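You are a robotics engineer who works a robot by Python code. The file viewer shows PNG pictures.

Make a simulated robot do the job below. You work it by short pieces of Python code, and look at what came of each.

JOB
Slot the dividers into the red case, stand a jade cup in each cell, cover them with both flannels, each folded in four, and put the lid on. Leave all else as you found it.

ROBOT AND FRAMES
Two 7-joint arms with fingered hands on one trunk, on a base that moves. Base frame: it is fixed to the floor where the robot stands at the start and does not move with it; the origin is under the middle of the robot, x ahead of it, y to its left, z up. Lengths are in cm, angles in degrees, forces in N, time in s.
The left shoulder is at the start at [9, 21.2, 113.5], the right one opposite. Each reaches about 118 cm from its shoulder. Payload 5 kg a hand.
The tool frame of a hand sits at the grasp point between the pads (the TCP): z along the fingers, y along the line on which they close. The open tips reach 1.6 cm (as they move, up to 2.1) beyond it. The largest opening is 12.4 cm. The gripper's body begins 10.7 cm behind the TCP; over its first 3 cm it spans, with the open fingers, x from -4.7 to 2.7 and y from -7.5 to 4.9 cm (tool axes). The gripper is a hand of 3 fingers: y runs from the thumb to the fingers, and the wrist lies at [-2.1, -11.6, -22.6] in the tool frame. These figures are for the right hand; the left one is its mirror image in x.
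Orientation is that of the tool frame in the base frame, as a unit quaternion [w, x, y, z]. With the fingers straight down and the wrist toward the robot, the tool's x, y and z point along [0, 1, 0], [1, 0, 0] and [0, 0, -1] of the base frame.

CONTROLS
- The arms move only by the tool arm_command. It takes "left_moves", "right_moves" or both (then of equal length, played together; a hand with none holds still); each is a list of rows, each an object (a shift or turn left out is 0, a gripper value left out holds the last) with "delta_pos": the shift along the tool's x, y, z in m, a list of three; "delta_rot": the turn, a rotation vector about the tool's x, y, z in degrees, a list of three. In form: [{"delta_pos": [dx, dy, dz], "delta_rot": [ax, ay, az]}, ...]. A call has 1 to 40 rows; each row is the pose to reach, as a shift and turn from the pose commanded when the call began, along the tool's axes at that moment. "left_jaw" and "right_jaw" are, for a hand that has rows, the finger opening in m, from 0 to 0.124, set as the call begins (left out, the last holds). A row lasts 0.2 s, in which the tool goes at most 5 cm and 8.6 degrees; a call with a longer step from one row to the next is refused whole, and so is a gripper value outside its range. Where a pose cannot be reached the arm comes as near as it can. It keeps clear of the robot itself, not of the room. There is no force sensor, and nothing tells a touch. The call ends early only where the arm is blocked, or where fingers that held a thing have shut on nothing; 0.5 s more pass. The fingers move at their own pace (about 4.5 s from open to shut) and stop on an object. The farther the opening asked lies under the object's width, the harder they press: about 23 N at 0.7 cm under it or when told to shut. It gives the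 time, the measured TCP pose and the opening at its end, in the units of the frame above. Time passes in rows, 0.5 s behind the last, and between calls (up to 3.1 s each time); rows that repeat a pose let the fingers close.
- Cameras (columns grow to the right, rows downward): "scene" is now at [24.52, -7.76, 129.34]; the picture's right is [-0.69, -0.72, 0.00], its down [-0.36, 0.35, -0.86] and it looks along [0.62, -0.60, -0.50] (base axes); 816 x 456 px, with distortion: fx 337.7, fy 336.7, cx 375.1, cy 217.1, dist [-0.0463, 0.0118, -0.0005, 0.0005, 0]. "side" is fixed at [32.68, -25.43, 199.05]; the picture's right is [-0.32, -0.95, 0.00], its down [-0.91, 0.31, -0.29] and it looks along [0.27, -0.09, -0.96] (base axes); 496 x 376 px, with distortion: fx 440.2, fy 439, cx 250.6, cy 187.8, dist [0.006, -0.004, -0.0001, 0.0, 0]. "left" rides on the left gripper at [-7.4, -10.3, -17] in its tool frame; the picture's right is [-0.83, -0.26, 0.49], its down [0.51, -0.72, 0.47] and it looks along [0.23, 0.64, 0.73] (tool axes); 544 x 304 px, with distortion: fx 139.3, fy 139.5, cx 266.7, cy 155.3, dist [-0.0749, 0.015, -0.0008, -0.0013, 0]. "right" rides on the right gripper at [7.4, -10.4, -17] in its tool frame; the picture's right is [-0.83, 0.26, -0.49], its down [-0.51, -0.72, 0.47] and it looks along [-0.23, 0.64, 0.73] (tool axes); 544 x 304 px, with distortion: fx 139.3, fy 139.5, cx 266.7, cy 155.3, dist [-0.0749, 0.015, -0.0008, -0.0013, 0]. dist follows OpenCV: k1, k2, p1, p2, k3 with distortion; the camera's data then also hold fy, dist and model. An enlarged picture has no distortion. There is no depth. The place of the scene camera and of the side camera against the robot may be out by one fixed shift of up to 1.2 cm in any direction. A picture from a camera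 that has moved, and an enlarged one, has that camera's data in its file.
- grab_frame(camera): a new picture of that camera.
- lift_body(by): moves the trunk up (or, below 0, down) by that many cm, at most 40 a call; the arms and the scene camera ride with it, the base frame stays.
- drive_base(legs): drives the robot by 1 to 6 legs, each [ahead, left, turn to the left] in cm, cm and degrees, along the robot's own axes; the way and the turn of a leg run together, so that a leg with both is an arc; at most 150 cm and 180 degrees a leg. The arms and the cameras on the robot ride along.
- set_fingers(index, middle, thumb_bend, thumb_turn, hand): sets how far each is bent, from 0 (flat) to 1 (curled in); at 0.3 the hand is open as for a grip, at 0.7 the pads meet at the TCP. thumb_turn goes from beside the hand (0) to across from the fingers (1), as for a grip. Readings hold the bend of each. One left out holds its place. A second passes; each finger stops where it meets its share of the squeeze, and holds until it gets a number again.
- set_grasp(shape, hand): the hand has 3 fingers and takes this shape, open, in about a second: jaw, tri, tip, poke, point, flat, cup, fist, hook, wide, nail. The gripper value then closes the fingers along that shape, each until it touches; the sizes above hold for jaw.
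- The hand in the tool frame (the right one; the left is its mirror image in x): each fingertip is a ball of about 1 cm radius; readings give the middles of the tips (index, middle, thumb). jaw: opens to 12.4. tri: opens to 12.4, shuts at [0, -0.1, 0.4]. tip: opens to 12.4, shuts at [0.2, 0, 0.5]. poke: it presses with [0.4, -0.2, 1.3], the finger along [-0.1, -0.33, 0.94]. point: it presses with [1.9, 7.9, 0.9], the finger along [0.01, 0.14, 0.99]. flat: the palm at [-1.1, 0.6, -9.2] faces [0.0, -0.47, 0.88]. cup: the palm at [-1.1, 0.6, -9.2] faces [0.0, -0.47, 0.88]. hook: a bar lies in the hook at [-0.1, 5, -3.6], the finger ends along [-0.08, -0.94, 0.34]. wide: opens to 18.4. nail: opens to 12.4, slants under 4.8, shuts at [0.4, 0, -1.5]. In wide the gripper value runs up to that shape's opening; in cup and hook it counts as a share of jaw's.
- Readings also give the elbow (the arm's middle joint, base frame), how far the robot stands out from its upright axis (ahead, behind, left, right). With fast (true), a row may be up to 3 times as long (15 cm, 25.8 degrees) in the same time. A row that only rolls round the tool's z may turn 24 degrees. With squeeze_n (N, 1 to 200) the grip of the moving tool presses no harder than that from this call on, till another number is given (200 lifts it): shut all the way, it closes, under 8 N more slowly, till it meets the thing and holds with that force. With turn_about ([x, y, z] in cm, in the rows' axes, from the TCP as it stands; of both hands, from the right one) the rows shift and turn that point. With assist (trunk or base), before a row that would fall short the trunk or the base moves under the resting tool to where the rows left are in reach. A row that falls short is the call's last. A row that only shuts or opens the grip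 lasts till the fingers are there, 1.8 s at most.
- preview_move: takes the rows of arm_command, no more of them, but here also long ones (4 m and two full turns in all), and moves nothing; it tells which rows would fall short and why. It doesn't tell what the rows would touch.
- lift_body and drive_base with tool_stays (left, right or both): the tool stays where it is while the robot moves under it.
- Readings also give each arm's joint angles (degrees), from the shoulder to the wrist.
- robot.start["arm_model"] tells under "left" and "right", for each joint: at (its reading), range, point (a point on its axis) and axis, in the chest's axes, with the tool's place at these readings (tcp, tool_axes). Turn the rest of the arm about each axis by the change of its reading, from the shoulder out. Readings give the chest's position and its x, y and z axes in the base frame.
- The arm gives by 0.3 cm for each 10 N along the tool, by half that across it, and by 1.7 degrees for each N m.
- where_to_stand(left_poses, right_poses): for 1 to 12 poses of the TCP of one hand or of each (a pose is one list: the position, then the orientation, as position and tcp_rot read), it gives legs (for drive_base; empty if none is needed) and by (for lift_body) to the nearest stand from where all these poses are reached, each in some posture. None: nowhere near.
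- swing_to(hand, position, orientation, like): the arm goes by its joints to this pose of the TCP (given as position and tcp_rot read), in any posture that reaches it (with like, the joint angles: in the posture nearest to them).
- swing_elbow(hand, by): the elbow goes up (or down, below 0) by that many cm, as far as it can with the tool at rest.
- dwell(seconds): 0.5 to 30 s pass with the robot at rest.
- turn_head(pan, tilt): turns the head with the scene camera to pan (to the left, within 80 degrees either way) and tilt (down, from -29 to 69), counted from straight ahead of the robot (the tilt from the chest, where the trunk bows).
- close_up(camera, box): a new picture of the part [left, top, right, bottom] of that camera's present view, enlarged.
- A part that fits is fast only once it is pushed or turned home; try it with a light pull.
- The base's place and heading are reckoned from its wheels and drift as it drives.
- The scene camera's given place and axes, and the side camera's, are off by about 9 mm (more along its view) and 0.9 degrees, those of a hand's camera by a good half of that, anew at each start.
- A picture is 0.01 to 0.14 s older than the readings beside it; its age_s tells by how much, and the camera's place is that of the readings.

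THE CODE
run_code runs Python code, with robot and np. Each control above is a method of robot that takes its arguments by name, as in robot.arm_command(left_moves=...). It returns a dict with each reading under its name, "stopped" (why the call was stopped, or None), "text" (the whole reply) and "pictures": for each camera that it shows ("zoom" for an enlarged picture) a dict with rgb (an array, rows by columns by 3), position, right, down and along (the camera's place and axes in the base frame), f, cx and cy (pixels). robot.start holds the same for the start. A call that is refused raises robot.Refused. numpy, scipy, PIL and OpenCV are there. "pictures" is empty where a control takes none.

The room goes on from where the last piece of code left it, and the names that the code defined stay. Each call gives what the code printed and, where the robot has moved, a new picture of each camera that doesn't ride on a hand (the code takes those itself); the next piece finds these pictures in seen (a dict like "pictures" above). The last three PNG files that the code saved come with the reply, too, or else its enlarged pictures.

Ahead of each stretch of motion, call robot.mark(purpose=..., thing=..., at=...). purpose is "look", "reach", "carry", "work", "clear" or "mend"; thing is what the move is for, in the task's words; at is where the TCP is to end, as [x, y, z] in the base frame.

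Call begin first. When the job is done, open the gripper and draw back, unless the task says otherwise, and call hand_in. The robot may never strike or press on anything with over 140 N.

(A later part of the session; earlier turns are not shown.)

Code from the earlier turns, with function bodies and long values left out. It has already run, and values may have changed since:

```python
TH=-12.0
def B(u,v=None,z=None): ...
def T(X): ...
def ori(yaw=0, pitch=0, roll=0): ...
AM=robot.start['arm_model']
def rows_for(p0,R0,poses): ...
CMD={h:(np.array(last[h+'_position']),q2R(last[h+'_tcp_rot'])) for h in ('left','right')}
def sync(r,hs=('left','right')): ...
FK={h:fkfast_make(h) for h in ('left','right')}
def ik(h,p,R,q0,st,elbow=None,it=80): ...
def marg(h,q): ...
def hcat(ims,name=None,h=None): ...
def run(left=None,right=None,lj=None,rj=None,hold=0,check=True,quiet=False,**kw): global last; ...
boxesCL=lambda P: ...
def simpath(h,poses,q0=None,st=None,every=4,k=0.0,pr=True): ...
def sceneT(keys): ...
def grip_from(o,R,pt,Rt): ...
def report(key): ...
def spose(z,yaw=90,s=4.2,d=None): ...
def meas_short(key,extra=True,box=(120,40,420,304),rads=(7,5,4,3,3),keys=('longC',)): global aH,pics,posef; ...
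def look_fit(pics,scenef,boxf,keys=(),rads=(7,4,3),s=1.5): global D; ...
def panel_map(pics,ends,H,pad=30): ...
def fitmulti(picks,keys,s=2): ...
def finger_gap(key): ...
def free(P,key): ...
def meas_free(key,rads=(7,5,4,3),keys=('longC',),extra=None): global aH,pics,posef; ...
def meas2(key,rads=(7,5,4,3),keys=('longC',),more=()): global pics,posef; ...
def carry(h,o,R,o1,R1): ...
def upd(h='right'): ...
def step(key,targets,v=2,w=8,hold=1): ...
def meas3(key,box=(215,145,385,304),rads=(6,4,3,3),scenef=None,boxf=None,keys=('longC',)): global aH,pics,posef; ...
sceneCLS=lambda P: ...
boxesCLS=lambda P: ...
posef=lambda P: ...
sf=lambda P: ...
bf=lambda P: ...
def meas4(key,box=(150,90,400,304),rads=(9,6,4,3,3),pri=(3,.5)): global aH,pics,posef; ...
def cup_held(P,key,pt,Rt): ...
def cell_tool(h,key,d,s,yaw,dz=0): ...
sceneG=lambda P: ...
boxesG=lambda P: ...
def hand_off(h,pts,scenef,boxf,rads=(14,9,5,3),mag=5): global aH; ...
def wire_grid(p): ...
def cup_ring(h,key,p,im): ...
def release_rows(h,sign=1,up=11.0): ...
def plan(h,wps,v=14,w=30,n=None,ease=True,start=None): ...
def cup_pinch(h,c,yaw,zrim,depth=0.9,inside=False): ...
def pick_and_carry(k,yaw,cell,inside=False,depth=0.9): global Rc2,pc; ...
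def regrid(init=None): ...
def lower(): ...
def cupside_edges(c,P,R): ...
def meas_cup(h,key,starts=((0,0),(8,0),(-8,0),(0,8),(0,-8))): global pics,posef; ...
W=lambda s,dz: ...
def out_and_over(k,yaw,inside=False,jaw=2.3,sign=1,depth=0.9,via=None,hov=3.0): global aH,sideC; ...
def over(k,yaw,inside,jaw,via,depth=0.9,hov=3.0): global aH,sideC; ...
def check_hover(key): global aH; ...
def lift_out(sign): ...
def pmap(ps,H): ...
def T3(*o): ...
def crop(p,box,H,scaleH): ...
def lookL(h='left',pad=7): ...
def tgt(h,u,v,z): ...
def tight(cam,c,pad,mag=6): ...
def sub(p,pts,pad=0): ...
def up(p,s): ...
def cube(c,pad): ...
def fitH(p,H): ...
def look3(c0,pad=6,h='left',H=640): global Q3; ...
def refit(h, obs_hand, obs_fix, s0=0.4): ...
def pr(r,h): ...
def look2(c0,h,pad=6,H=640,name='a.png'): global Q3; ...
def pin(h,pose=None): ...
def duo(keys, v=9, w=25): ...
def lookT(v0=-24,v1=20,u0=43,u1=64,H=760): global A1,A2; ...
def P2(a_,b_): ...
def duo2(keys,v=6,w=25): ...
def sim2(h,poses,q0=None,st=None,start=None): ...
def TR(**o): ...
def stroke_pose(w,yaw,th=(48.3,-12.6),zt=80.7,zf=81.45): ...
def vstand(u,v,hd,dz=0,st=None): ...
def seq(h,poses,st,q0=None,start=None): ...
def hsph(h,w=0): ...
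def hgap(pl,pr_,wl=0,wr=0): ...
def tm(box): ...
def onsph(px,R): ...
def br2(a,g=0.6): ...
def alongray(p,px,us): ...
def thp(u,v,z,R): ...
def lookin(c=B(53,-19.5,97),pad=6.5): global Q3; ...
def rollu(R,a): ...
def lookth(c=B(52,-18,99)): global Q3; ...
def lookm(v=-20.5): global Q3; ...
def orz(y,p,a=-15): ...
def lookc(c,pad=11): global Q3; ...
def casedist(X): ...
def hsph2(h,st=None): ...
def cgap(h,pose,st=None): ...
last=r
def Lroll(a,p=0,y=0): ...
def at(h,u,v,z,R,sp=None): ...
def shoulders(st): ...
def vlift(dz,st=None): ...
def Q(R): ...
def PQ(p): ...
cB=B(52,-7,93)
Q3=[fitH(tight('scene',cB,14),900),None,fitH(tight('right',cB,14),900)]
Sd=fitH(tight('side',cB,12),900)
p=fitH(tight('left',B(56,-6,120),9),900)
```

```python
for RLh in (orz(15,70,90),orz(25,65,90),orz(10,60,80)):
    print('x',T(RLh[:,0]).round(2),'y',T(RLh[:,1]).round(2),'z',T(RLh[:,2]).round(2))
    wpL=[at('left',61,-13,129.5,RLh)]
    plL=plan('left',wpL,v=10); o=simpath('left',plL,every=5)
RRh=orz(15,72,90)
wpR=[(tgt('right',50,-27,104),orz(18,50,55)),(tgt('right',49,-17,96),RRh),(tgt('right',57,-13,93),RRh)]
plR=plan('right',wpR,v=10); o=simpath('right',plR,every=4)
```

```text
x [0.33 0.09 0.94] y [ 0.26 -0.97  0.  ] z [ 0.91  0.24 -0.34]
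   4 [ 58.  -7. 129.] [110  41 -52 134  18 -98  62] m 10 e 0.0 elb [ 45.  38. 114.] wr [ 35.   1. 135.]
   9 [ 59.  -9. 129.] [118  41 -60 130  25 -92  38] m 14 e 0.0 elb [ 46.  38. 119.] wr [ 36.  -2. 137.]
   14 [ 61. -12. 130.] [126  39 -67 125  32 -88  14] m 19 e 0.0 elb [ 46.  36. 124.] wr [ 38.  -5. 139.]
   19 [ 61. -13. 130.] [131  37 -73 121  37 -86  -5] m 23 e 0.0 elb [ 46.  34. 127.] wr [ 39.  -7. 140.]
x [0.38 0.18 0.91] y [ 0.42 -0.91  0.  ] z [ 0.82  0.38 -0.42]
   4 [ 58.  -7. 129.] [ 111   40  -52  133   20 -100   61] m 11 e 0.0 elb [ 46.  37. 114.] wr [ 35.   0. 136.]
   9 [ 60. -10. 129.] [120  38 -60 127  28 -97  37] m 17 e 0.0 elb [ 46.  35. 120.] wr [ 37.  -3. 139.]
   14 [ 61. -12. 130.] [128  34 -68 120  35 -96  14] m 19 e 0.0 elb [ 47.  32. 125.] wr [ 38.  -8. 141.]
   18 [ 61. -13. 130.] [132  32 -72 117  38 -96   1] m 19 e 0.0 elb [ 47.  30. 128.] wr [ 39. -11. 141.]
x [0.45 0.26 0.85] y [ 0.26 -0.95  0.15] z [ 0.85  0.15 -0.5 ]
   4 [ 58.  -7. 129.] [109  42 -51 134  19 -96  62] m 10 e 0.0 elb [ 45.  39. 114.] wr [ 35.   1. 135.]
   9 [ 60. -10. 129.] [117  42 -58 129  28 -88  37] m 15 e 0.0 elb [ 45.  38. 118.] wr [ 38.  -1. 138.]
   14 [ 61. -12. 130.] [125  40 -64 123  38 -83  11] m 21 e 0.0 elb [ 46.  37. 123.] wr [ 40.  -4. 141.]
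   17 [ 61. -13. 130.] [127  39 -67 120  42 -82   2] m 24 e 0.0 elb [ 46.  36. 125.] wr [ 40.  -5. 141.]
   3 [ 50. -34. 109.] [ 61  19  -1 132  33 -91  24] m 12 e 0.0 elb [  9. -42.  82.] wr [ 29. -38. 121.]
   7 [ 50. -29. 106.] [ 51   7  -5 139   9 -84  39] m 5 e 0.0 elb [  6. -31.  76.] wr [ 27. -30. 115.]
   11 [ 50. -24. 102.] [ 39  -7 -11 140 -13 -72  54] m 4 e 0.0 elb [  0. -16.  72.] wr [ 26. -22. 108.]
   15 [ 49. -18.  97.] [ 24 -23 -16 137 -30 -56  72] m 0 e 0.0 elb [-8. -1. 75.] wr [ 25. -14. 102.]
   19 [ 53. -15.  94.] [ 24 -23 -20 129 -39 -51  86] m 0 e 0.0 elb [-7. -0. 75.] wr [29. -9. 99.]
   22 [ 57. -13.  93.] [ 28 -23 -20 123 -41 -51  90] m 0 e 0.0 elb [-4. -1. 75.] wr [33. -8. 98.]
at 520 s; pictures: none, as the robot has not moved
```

```python
RLh=orz(20,65,90); RRh=orz(20,70,90)
wpL=[at('left',61,-11,130,RLh)]
wpR=[(tgt('right',49.5,-29,105),orz(20,48,52)),(tgt('right',49.5,-20,97),RRh)]
plL=plan('left',wpL,v=10,w=32); plR=plan('right',wpR,v=10,w=26)
print(len(plL),len(plR),[cgap('right',p)[0] for p in plR][::3])
robot.mark(purpose='mend',thing='grey flannel',at=[float(x) for x in wpR[-1][0]])
r=run(left=plL,right=plR,rj=4.5,hold=1)
def lookB(c,pad=12,cams=('scene','side','right')):
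    global Q3,Sd
    for _ in range(12): robot.grab_frame(camera='side')
    Q3=[fitH(tight('scene',c,pad),900),None,None]; Sd=fitH(tight('side',c,pad*.8),700)
    hcat([br2(Q3[0]['rgb'],.8)],'a.png');hcat([br2(Sd['rgb'],.8)],'b.png')
    i=2 if 'right' in cams else 1
    Q3[i]=fitH(tight(cams[2],c,pad*.8),900);hcat([br2(Q3[i]['rgb'],.75)],'c.png')
if r: lookB(B(59,-11,95),13)
```

```text
18 20 [15.4, 14.3, 13.9, 14.6, 12.0, 10.3, 10.2]
t 524.7 None
left T [ 61.28 -11.32 130.38] err [-0.14 -0.14 -0.07] 0.4 open 0.36 q [131  36 -70 120  41 -92  -3] elb [ 46.  34. 127.]
  tips [[-0.9, 0.29, -0.19], [1.45, 0.47, 0.11], [-0.02, -1.24, 0.45]] [0.73, 0.72, 0.69, 1.0]
right T [ 49.8  -20.42  97.15] err [-0.14 -0.   -0.15] 0.4 open 4.43 q [ 39  13 -29 138 -24 -76 109] elb [ -4. -32.  73.]
  tips [[0.94, 3.2, 0.53], [-1.65, 3.2, 0.52], [0.06, -3.32, 0.46]] [0.55, 0.55, 0.56, 1.0]
at 527 s; pictures: scene, side, a.png, b.png, c.png
```

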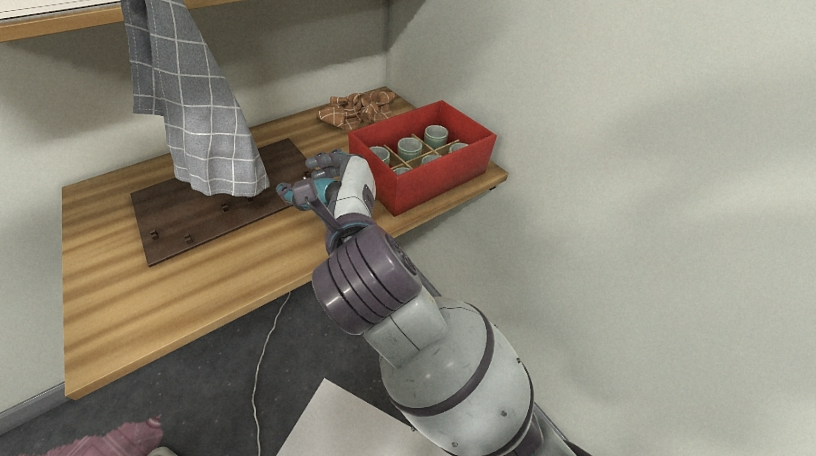

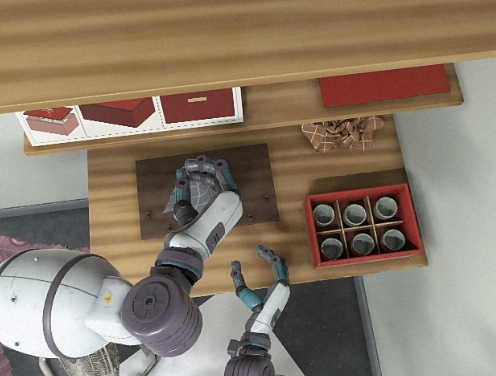

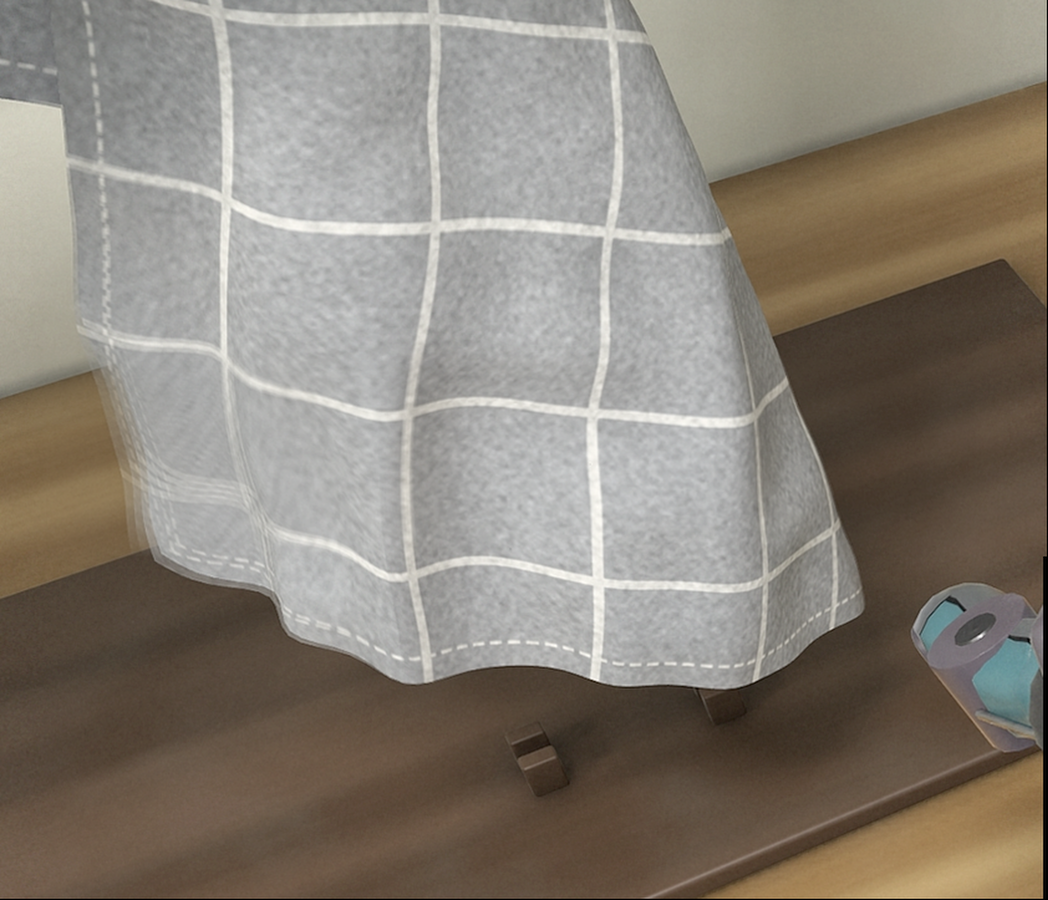

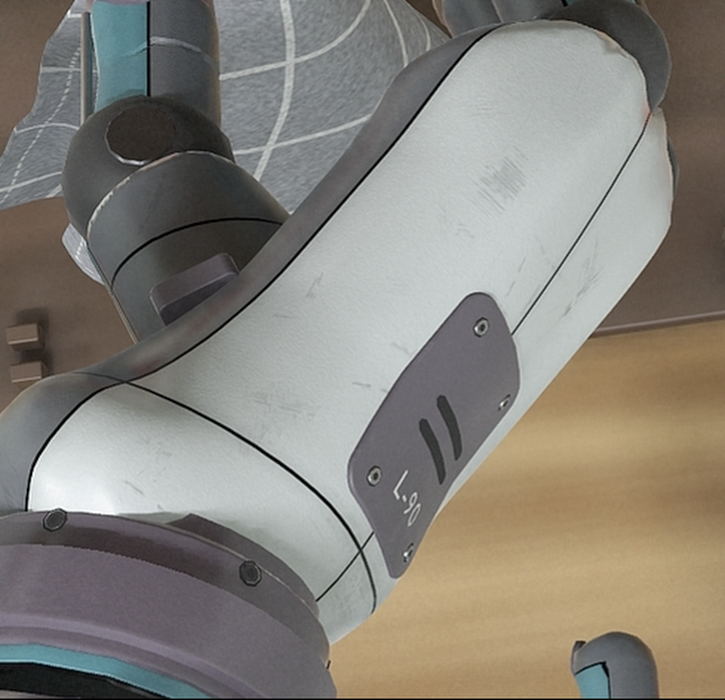

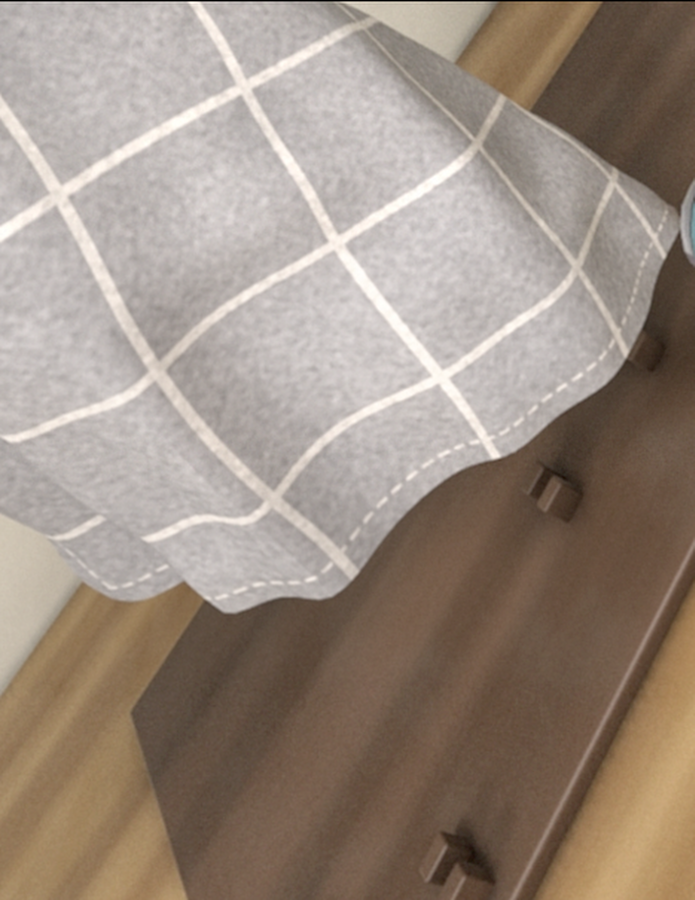

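```python
pL=fitH(tight('left',B(61,-11,122),11),900); pR=fitH(tight('right',B(60,-9,108),18),1000); pS=fitH(tight('scene',B(60,-8,101),14),1000)
hcat([br2(pL['rgb'],.8)],'a.png');hcat([br2(pR['rgb'],.8)],'b.png');hcat([br2(pS['rgb'],.8)],'c.png')
```

```text
at 527 s; pictures: a.png, b.png, c.png
```

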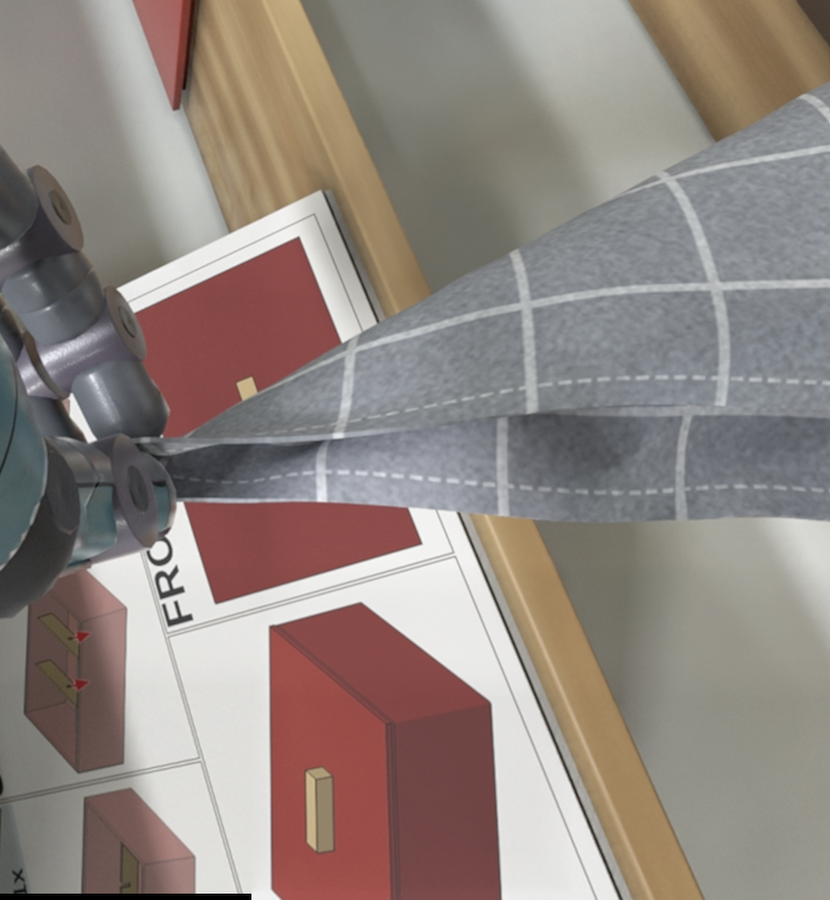

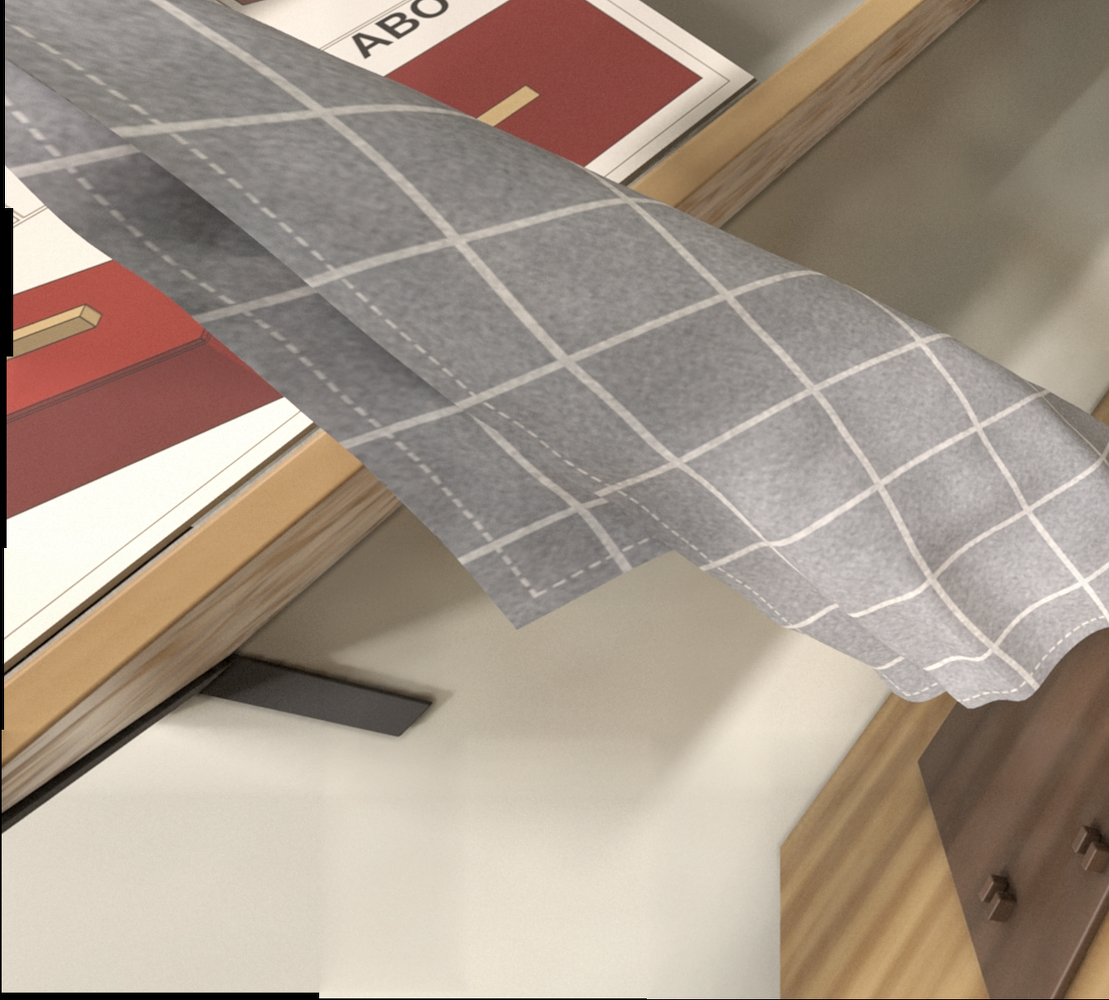

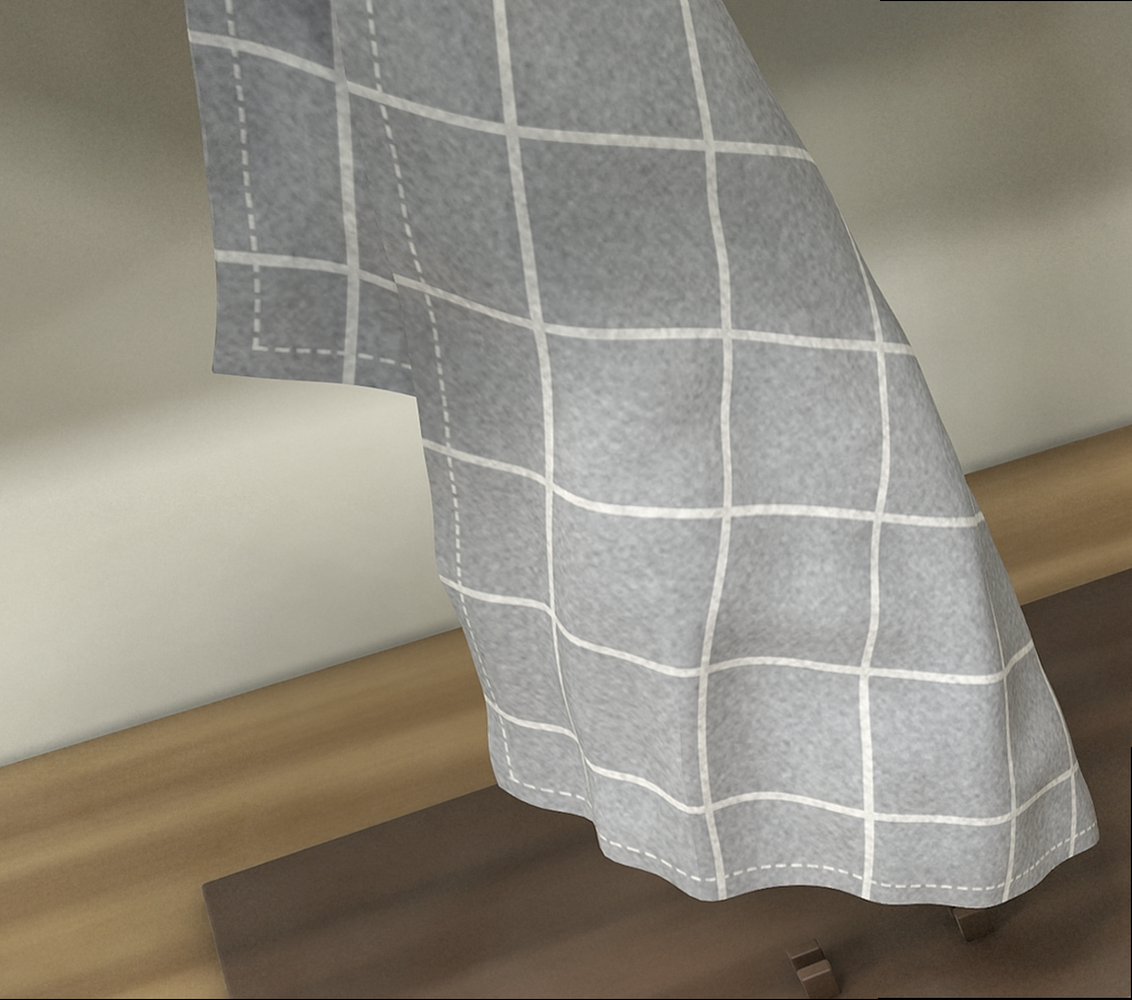

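```python
def swivel(h,p,R,q0,st,steps=60,d=4):
    # follow the self-motion from a solution in both directions; return list of (q,P)
    q,e,a,P=ik(h,p,R,q0,st,it=60)
    if e>0.3 or a>1: return []
    out=[(q.copy(),P)]; C=np.array(st['chest axes']).T; c=np.array(st['chest position'],float); rng=np.array(AM[h]['range'])
    for sg in (1,-1):
        qq=q.copy(); prev=None
        for i in range(steps):
            pp,RR,P,A=FK[h](qq,C,c); J=np.r_[np.cross(A,pp-P).T,30*A.T]; n=np.linalg.svd(J)[2][-1]
            if prev is None: n=n*sg*np.sign(n[2] if abs(n[2])>1e-3 else 1)
            elif n@prev<0: n=-n
            prev=n; qq,e,a,P=ik(h,p,R,qq+d*n,st,it=4)
            if e>0.3 or a>1 or marg(h,qq)<=0.01: break
            out.append((qq.copy(),P))
    return out
def best(h,pose,st,q0s):
    S=[]
    for q0 in q0s:
        S+=swivel(h,pose[0],pose[1],q0,st)
        if S: break
    if not S: return None
    return max(S,key=lambda s:marg(h,s[0]))
q0s=[last['left_joint angles'],[60,30,-30,120,0,-80,60],[140,60,-100,110,90,-80,20]]
for dz in (0,18):
    st=vlift(dz)
    for v in (-10,5):
        for R_ in [(0,30,30),(20,30,30),(0,45,45),(20,45,45),(40,40,20)]:
            R=ori(*R_); b=best('left',at('left',58,v,129.5,R),st,q0s); bis=T(R@np.array([-1,0,1])/2**.5)
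            print(dz,v,R_,'bis',bis.round(2),None if b is None else (round(marg('left',b[0])),b[0].round(0).astype(int).tolist(),T(b[1][3]).round(0).tolist(),T(b[1][5]).round(0).tolist()))
```

```text
0 -10 (0, 30, 30) bis [ 0.48 -0.26 -0.84] (4, [166, 20, -112, 109, 65, -110, 86], [36.0, 24.0, 151.0], [38.0, -19.0, 142.0])
0 -10 (20, 30, 30) bis [ 0.54 -0.08 -0.84] (0, [94, -21, -21, 97, -80, -115, -7], [35.0, -9.0, 102.0], [42.0, -25.0, 142.0])
0 -10 (0, 45, 45) bis [ 0.71 -0.   -0.71] (11, [87, -12, -32, 108, -74, -104, -8], [36.0, -2.0, 96.0], [38.0, -24.0, 134.0])
0 -10 (20, 45, 45) bis [ 0.66  0.24 -0.71] (6, [90, -17, -30, 93, -92, -108, -4], [35.0, -6.0, 98.0], [44.0, -30.0, 134.0])
0 -10 (40, 40, 20) bis [ 0.72  0.05 -0.69] (1, [92, -22, -22, 92, -93, -113, 8], [34.0, -9.0, 101.0], [44.0, -29.0, 139.0])
0 5 (0, 30, 30) bis [ 0.48 -0.26 -0.84] (3, [166, 41, -109, 123, 56, -112, 78], [36.0, 40.0, 145.0], [38.0, -4.0, 142.0])
0 5 (20, 30, 30) bis [ 0.54 -0.08 -0.84] (7, [90, -16, -11, 113, -79, -108, -20], [36.0, -4.0, 99.0], [42.0, -10.0, 142.0])
0 5 (0, 45, 45) bis [ 0.71 -0.   -0.71] (16, [81, -7, -21, 124, -68, -97, -20], [36.0, 3.0, 92.0], [38.0, -9.0, 134.0])
0 5 (20, 45, 45) bis [ 0.66  0.24 -0.71] (14, [84, -9, -22, 111, -88, -101, -14], [37.0, 1.0, 94.0], [44.0, -15.0, 134.0])
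0 5 (40, 40, 20) bis [ 0.72  0.05 -0.69] (8, [88, -15, -15, 110, -90, -106, -3], [36.0, -4.0, 97.0], [44.0, -14.0, 139.0])
18 -10 (0, 30, 30) bis [ 0.48 -0.26 -0.84] (16, [152, 11, -130, 113, 64, -99, 106], [36.0, 17.0, 167.0], [38.0, -19.0, 142.0])
18 -10 (20, 30, 30) bis [ 0.54 -0.08 -0.84] (11, [154, 1, -136, 100, 84, -102, 112], [33.0, 9.0, 168.0], [42.0, -25.0, 142.0])
18 -10 (0, 45, 45) bis [ 0.71 -0.   -0.71] (15, [60, -7, -37, 107, -75, -100, 9], [27.0, 5.0, 103.0], [38.0, -24.0, 134.0])
18 -10 (20, 45, 45) bis [ 0.66  0.24 -0.71] (8, [63, -15, -31, 92, -93, -106, 12], [26.0, -1.0, 106.0], [44.0, -30.0, 134.0])
18 -10 (40, 40, 20) bis [ 0.72  0.05 -0.69] (4, [65, -19, -25, 94, -91, -111, 24], [25.0, -4.0, 107.0], [44.0, -29.0, 139.0])
18 5 (0, 30, 30) bis [ 0.48 -0.26 -0.84] (14, [154, 31, -133, 127, 52, -101, 102], [36.0, 34.0, 164.0], [38.0, -4.0, 142.0])
18 5 (20, 30, 30) bis [ 0.54 -0.08 -0.84] (9, [156, 19, -138, 116, 73, -105, 113], [35.0, 24.0, 168.0], [42.0, -10.0, 142.0])
18 5 (0, 45, 45) bis [ 0.71 -0.   -0.71] (21, [53, 2, -27, 123, -69, -94, 1], [25.0, 14.0, 98.0], [38.0, -9.0, 134.0])
18 5 (20, 45, 45) bis [ 0.66  0.24 -0.71] (16, [56, -6, -24, 110, -89, -99, 5], [25.0, 7.0, 100.0], [44.0, -15.0, 134.0])
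18 5 (40, 40, 20) bis [ 0.72  0.05 -0.69] (11, [59, -12, -18, 111, -87, -103, 15], [25.0, 2.0, 103.0], [44.0, -14.0, 139.0])
at 527 s; pictures: none, as the robot has not moved
```

```python
def liftsim(dz,st0=None,qs=None,poses=None):
    st0=st0 or last; qs=qs or {h:np.array(st0[h+'_joint angles'],float) for h in ('left','right')}; poses=poses or CMD
    for k in np.linspace(0,dz,10)[1:]:
        st=vlift(k,st0)
        for h in qs: qs[h]=ik(h,*poses[h],qs[h],st,it=10)[0]
    return st,qs
for dz in (12,17.5):
    st,qs=liftsim(dz); print(dz,{h:qs[h].round(0).tolist() for h in qs})
    for R_ in [(10,30,30),(20,35,25),(0,20,20)]:
        plL=plan('left',[at('left',59,-9,130,ori(*R_))],w=30); o=simpath('left',plL,q0=qs['left'],st=st,every=50)
    for pt in (0,-8,-15):
        for h,v in (('left',6.5),('right',-28.5)):
            b=best(h,at(h,42,v,103,ori(0,pt)),st,[qs[h],[120,60,-90,130,60,-80,20]])
            print('  drape',pt,h,None if b is None else (round(marg(h,b[0])),b[0].round(0).astype(int).tolist(),T(b[1][3]).round(0).tolist()))
```

```text
12 {'left': [117.0, 39.0, -79.0, 123.0, 30.0, -86.0, 4.0], 'right': [25.0, 16.0, -30.0, 127.0, -31.0, -60.0, 120.0]}
   16 [ 59.  -9. 130.] [ 150   17 -117  107   63 -115   98] m 0 e 0.0 elb [ 39.  20. 157.] wr [ 41. -21. 142.]
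   17 [ 59.  -9. 130.] [ 153   12 -123  104   70 -115  109] m 0 e 0.0 elb [ 37.  17. 160.] wr [ 41. -23. 141.]
   15 [ 59.  -9. 130.] [ 131   30  -89  112   49 -115   80] m 0 e 0.1 elb [ 45.  30. 144.] wr [ 41. -14. 147.]
  drape 0 left None
  drape 0 right (15, [143, 51, -131, 129, 52, -49, 78], [5.0, -62.0, 145.0])
  drape -8 left (3, [145, 55, -132, 141, 59, -73, 107], [35.0, 50.0, 144.0])
  drape -8 right (19, [140, 50, -127, 125, 66, -53, 67], [7.0, -61.0, 144.0])
  drape -15 left (6, [149, 53, -136, 138, 69, -67, 102], [35.0, 49.0, 147.0])
  drape -15 right (23, [137, 49, -121, 121, 76, -58, 59], [8.0, -61.0, 142.0])
17.5 {'left': [111.0, 39.0, -83.0, 123.0, 25.0, -84.0, 7.0], 'right': [20.0, 16.0, -30.0, 121.0, -35.0, -53.0, 125.0]}
   16 [ 59.  -9. 130.] [ 142   16 -118  107   60 -115  101] m 0 e 0.0 elb [ 41.  20. 159.] wr [ 41. -21. 142.]
   17 [ 59.  -9. 130.] [ 145   11 -125  104   67 -115  113] m 0 e 0.0 elb [ 39.  16. 162.] wr [ 41. -23. 141.]
   15 [ 59.  -9. 130.] [ 121   31  -88  113   42 -115   80] m 0 e 0.3 elb [ 45.  30. 144.] wr [ 41. -14. 147.]
  drape 0 left (2, [129, 55, -129, 142, 40, -79, 114], [37.0, 49.0, 144.0])
  drape 0 right (17, [131, 51, -129, 127, 45, -49, 80], [6.0, -62.0, 146.0])
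  drape -8 left (5, [133, 55, -131, 139, 51, -72, 109], [36.0, 49.0, 146.0])
  drape -8 right (21, [129, 49, -125, 123, 59, -52, 69], [8.0, -61.0, 145.0])
  drape -15 left (9, [135, 54, -132, 135, 61, -68, 103], [36.0, 49.0, 147.0])
  drape -15 right (26, [126, 48, -120, 118, 70, -57, 60], [9.0, -61.0, 144.0])
at 527 s; pictures: none, as the robot has not moved
```

```python
def backsim(d,st0=None,qs=None,poses=None,turn=0):
    st0=st0 or last; qs=qs or {h:np.array(st0[h+'_joint angles'],float) for h in ('left','right')}; poses=poses or CMD
    x,y,h0=st0['robot x, y, heading']; b=T(np.array([x,y,0.])); hd=h0-TH
    for k in np.linspace(0,1,10)[1:]:
        st=vstand(b[0]+k*d*np.cos(np.radians(hd)),b[1]+k*d*np.sin(np.radians(hd)),hd+k*turn,st=st0)
        for h in qs: qs[h]=ik(h,*poses[h],qs[h],st,it=10)[0]
    return st,qs
for d in (-12,-16):
    st,qs=backsim(d); print(d,shoulders(st),{h:qs[h].round(0).tolist() for h in qs})
    RL=ori(12,32,30)
    ql=seq('left',[at('left',56,-6,130,RL),at('left',48,6,112,ori(0,25,10)),at('left',42,6.5,103,ori(0,10)),at('left',61,6.5,90.6,ori(0,15)),at('left',47,6.5,83,ori(0,10)),at('left',58,-11,83,ori(-90,0))],st,q0=qs['left'])
    qr=seq('right',[at('right',52,-6,93,orz(-10,75,90)),at('right',48,-26,108,ori(0,25,-10)),at('right',42,-28.5,103,ori(0,10)),at('right',61,-28.5,90.6,ori(0,15)),at('right',47,-28.5,83,ori(0,10)),at('right',49,-11,83,ori(80,0))],st,q0=qs['right'])
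```

```text
-12 (array([-10.7,  24.1, 118.9]), array([-22.7, -16.5, 118.9])) {'left': [129.0, 32.0, -72.0, 103.0, 38.0, -80.0, -10.0], 'right': [50.0, 11.0, -26.0, 123.0, -18.0, -70.0, 109.0]}
left [ 56.  -6. 130.] q [ 157   18 -110   92   55 -115   80] minm 0 e 0.2 0 elb [ 29.  24. 145.] fa [ 34.  10. 146.] wr [ 38. -19. 142.]
left [ 48.   6. 112.] q [ 150   49 -110  131   45  -96   94] minm 0 e 0.0 0 elb [ 28.  48. 134.] fa [ 30.  34. 133.] wr [ 28.   5. 128.]
left [ 43.   7. 103.] q [ 144   57 -109  136   52  -87   98] minm 8 e 0.0 0 elb [ 26.  53. 129.] fa [ 29.  39. 128.] wr [ 27.   9. 123.]
left [62.  7. 91.] q [ 131   51 -115  111   35  -67   96] minm 8 e 0.0 0 elb [ 30.  49. 123.] fa [ 37.  37. 119.] wr [ 45.   9. 110.]
left [48.  7. 83.] q [ 126   53 -118  126   29  -77  106] minm 18 e 0.0 0 elb [ 30.  50. 120.] fa [ 33.  37. 114.] wr [ 32.   9. 103.]
left [ 59. -11.  83.] q [ 123   33 -111   77  124  -42  -47] minm 5 e 0.0 0 elb [ 36.  34. 119.] fa [ 46.  25. 115.] wr [ 61.   0. 106.]
right [52. -7. 93.] q [ 48 -14 -39 101 -70 -83 135] minm 9 e 0.0 0 elb [-3. -8. 76.] fa [10. -2. 81.] wr [32.  8. 97.]
right [ 49. -26. 109.] q [ 81  28 -32 120  21 -90  26] minm 10 e 0.0 0 elb [  5. -46.  94.] fa [ 15. -41. 103.] wr [ 29. -25. 124.]
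right [ 43. -29. 104.] q [ 77  32 -24 120  39 -97  26] minm 18 e 0.0 0 elb [  1. -48.  92.] fa [ 12. -44. 102.] wr [ 27. -31. 124.]
right [ 62. -29.  91.] q [ 78  21 -32  91  28 -70  17] minm 19 e 0.0 0 elb [  7. -41.  90.] fa [ 20. -39.  95.] wr [ 45. -31. 110.]
right [ 48. -29.  84.] q [ 63  30 -30 110  28 -75  22] minm 34 e 0.0 0 elb [ -5. -45.  85.] fa [  8. -42.  89.] wr [ 32. -31. 104.]
right [ 50. -11.  83.] q [ 84  19 -47  83  78 -86 -49] minm 29 e 0.0 0 elb [ 11. -40.  93.] fa [ 24. -36.  96.] wr [ 50. -23. 106.]
-16 (array([-14.5,  25.2, 118.9]), array([-26.5, -15.4, 118.9])) {'left': [129.0, 31.0, -73.0, 96.0, 38.0, -76.0, -13.0], 'right': [53.0, 11.0, -25.0, 117.0, -17.0, -68.0, 109.0]}
left [ 56.  -6. 130.] q [ 147   18  -99   85   41 -115   70] minm 0 e 1.6 4 elb [ 29.  24. 139.] fa [ 34.  11. 141.] wr [ 38. -19. 142.]
left [ 48.   6. 112.] q [ 141   49 -101  126   41  -97   88] minm 0 e 0.0 0 elb [ 26.  49. 130.] fa [ 29.  35. 130.] wr [ 28.   5. 128.]
left [ 43.   7. 103.] q [134  56 -99 131  50 -88  92] minm 13 e 0.0 0 elb [ 24.  53. 125.] fa [ 27.  39. 125.] wr [ 27.   9. 123.]
left [62.  7. 91.] q [ 123   50 -105  105   34  -68   89] minm 14 e 0.0 0 elb [ 27.  49. 119.] fa [ 35.  37. 116.] wr [ 45.   9. 110.]
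left [48.  7. 83.] q [ 118   53 -108  121   29  -76   99] minm 23 e 0.0 0 elb [ 26.  51. 116.] fa [ 30.  38. 112.] wr [ 32.   9. 103.]
left [ 59. -11.  83.] q [ 118   30 -102   67  121  -49  -50] minm 24 e 0.0 0 elb [ 33.  33. 116.] fa [ 44.  24. 113.] wr [ 61.   0. 106.]
right [52. -7. 93.] q [ 52 -14 -37  96 -68 -82 136] minm 9 e 0.0 0 elb [-4. -8. 77.] fa [ 9. -2. 82.] wr [32.  8. 97.]
right [ 49. -26. 109.] q [ 84  28 -34 114  22 -85  26] minm 9 e 0.0 0 elb [  2. -46.  95.] fa [ 13. -40. 104.] wr [ 29. -25. 124.]
right [ 43. -29. 104.] q [ 80  32 -28 114  40 -93  25] minm 22 e 0.0 0 elb [ -1. -48.  94.] fa [ 10. -44. 103.] wr [ 27. -31. 124.]
right [ 62. -29.  91.] q [ 82  21 -34  83  30 -66  16] minm 23 e 0.0 0 elb [  5. -40.  93.] fa [ 19. -39.  97.] wr [ 45. -31. 110.]
right [ 48. -29.  84.] q [ 68  30 -33 103  30 -72  22] minm 41 e 0.0 0 elb [ -6. -45.  87.] fa [  8. -42.  91.] wr [ 32. -31. 104.]
right [ 50. -11.  83.] q [ 88  16 -48  75  80 -85 -53] minm 30 e 0.0 0 elb [  9. -37.  95.] fa [ 23. -34.  97.] wr [ 50. -23. 106.]
at 527 s; pictures: none, as the robot has not moved
```

```python
robot.mark(purpose='mend',thing='grey flannel',at=[float(x) for x in CMD['left'][0]])
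r=robot.drive_base(legs=[[-16,0,0]],tool_stays='both'); last=r; print(r['text'][:1500])
print(T(np.array(r['left_position'])-CMD['left'][0]),T(np.array(r['right_position'])-CMD['right'][0]))
sync(r)
```

```text
t: 531.1
left_position: [57.8, -24.27, 130.42]
left_tcp_rot: [-0.038, 0.841, 0.059, 0.537]
left_opening: 0.36
left_shape: fingers
left_bend: [0.73, 0.72, 0.69, 1.0]
left_fingertips: [[-0.9, 0.29, -0.19], [1.45, 0.47, 0.11], [-0.02, -1.24, 0.45]]
left_joint angles: [128.8, 30.3, -72.6, 96.5, 37.4, -76.1, -12.3]
left_elbow: [38.8, 25.7, 125.92]
right_position: [44.73, -30.78, 97.2]
right_tcp_rot: [-0.039, 0.818, 0.059, 0.571]
right_opening: 4.43
right_shape: jaw
right_bend: [0.55, 0.55, 0.56, 1.0]
right_fingertips: [[0.94, 3.2, 0.53], [-1.65, 3.2, 0.52], [0.06, -3.32, 0.46]]
right_joint angles: [53.4, 11.0, -25.6, 117.1, -16.5, -67.8, 109.0]
right_elbow: [-13.89, -26.51, 76.48]
trunk travel left (down, up): [-38.3, 18.0]
robot x, y, heading: [-25.84, 12.65, -28.4]
stands out: [94.0, 28.0, 51.0, 36.0]
chest position: [-20.25, 9.68, 119.87]
chest axes: [[0.7546, -0.4115, -0.5111], [0.4787, 0.878, 0.0], [0.4488, -0.2447, 0.8595]]
head pan, tilt: [-16.9, 49.0]
[ 0.16 -0.55 -0.03] [ 0.21 -0.39 -0.1 ]
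at 531 s; pictures: scene, side
```

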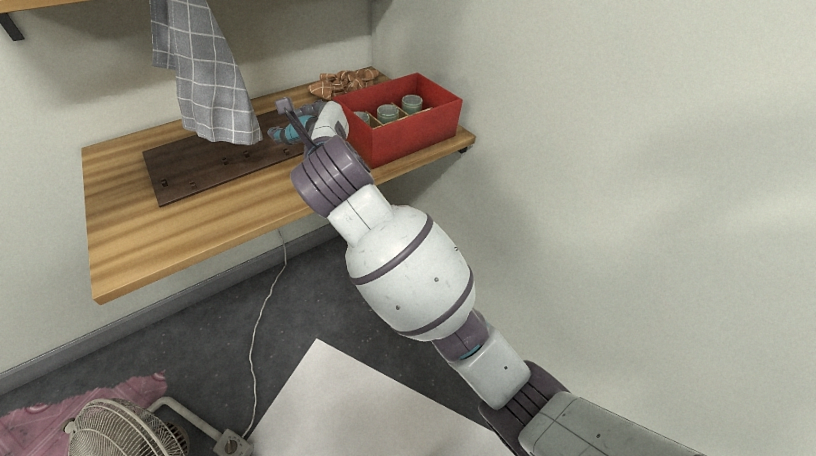

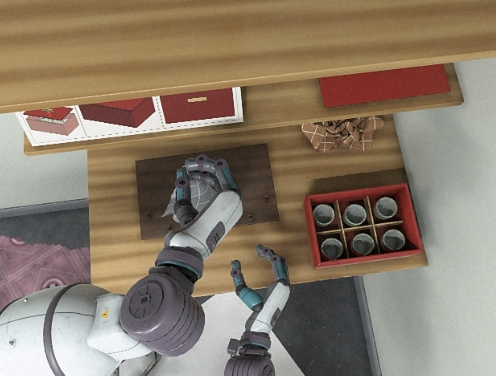

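```python
for R_ in [(5,55,40),(15,55,40),(25,55,35)]:
    R=ori(*R_); print(R_,'bis',T(R@np.array([-1,0,1])/2**.5).round(2),'y',T(R[:,1]).round(2))
    plL=plan('left',[at('left',57,-2,130,R)],w=30); o=simpath('left',plL,every=50)
    print(robot.preview_move(left_moves=rows_for(*CMD['left'],plL))['text'])
```

```text
(5, 55, 40) bis [ 0.82 -0.02 -0.57] y [0.57 0.05 0.82]
   16 [ 57.  -2. 130.] [ 109   17  -59   97  -36 -115   30] m 0 e 0.9 elb [ 33.  23. 111.] wr [ 36. -16. 132.]
every row is in reach
left fingertips at the last pose, as now bent (base frame): [[55.9, -14.5, 130.4], [55.2, -12.3, 131.3], [55.1, -13.3, 129.2]]
(15, 55, 40) bis [ 0.81  0.13 -0.57] y [0.55 0.15 0.82]
   17 [ 57.  -2. 130.] [ 104    9  -49   89  -54 -115   22] m 0 e 0.1 elb [ 32.  16. 107.] wr [ 39. -20. 132.]
every row is in reach
left fingertips at the last pose, as now bent (base frame): [[56.0, -14.4, 130.4], [55.0, -12.5, 131.3], [55.0, -13.4, 129.2]]
(25, 55, 35) bis [ 0.8   0.18 -0.56] y [0.52 0.24 0.82]
   18 [ 57.  -2. 130.] [ 102    4  -44   83  -63 -115   22] m 0 e 0.1 elb [ 30.  13. 106.] wr [ 41. -22. 132.]
every row is in reach
left fingertips at the last pose, as now bent (base frame): [[56.1, -14.4, 130.4], [54.8, -12.5, 131.2], [55.0, -13.5, 129.2]]
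at 532 s; pictures: scene, side
```

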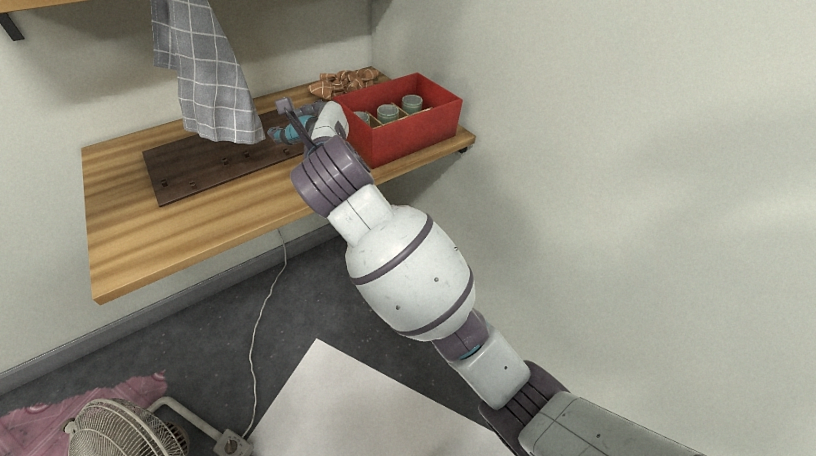

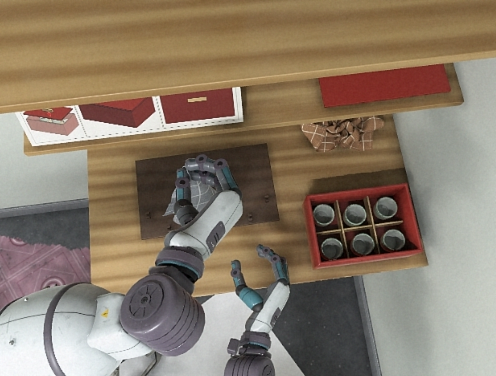

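```python
RLh=ori(10,52,38)
plL=plan('left',[at('left',58,-4,130,RLh)],w=30)
robot.mark(purpose='mend',thing='grey flannel',at=[float(x) for x in plL[-1][0]])
r=run(left=plL,hold=2)
if r: lookB(B(56,-6,96),13)
```

```text
t 536.0 None
left T [ 58.13  -3.74 130.42] err [ 0.02  0.01 -0.01] 0.3 open 0.36 q [ 106   10  -52   90  -44 -115   26] elb [ 32.  17. 109.]
  tips [[-0.9, 0.29, -0.19], [1.45, 0.47, 0.11], [0.04, -1.27, 0.41]] [0.73, 0.72, 0.69, 1.0]
at 540 s; pictures: scene, side, a.png, b.png, c.png
```

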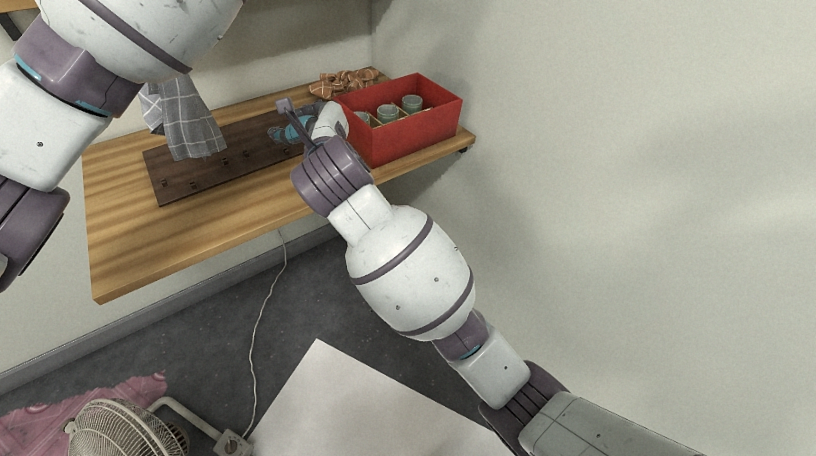

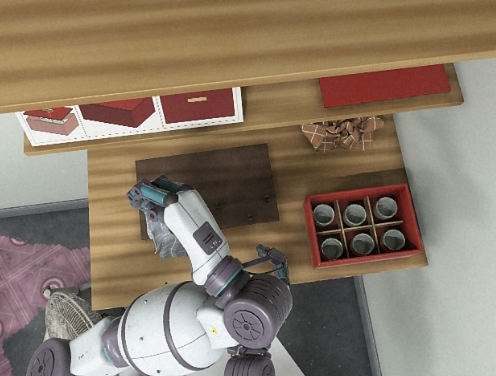

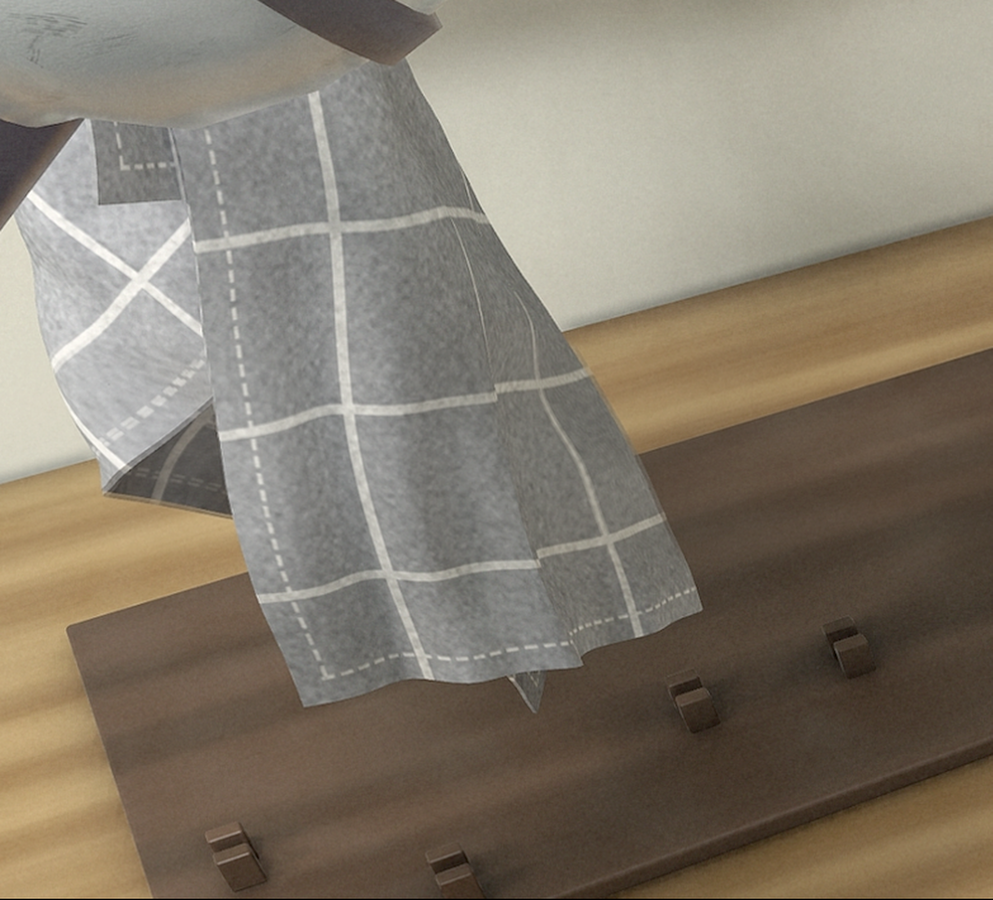

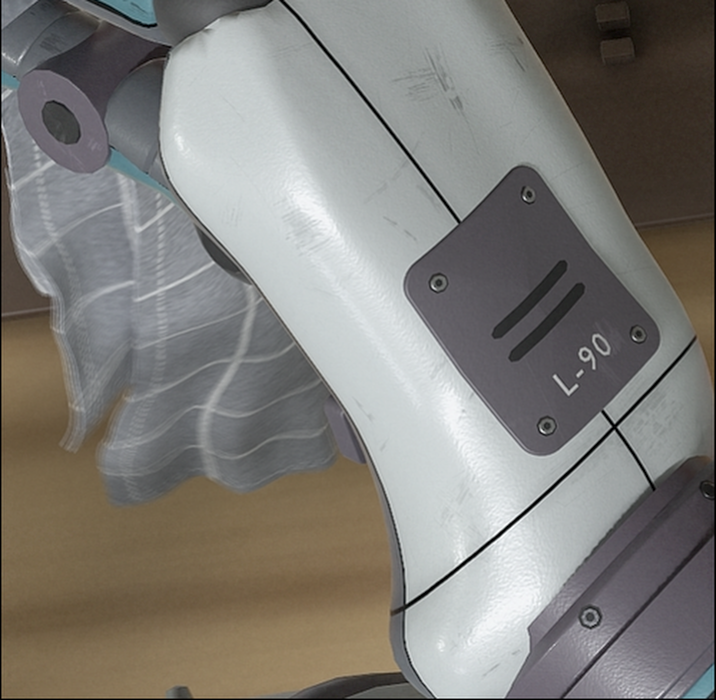

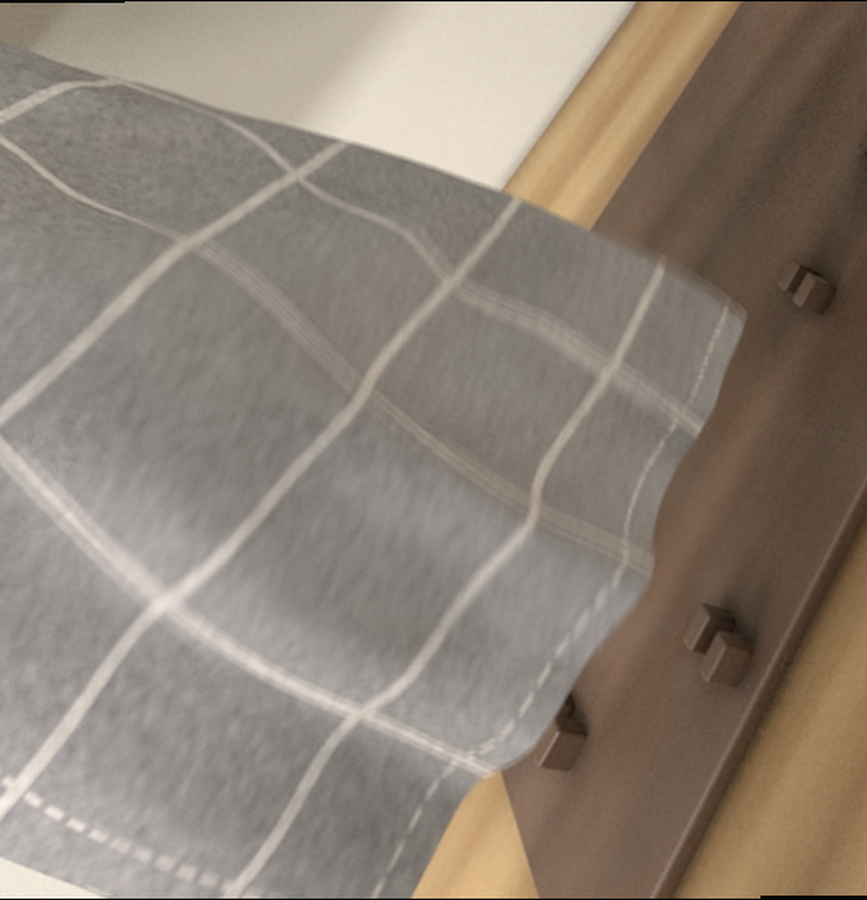

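```python
lookB(B(53,-3,95),10)
Q3[2]=fitH(tight('right',B(52,-2,96),11),900);hcat([br2(Q3[2]['rgb'],.75)],'c.png')
```

```text
at 540 s; pictures: a.png, b.png, c.png
```

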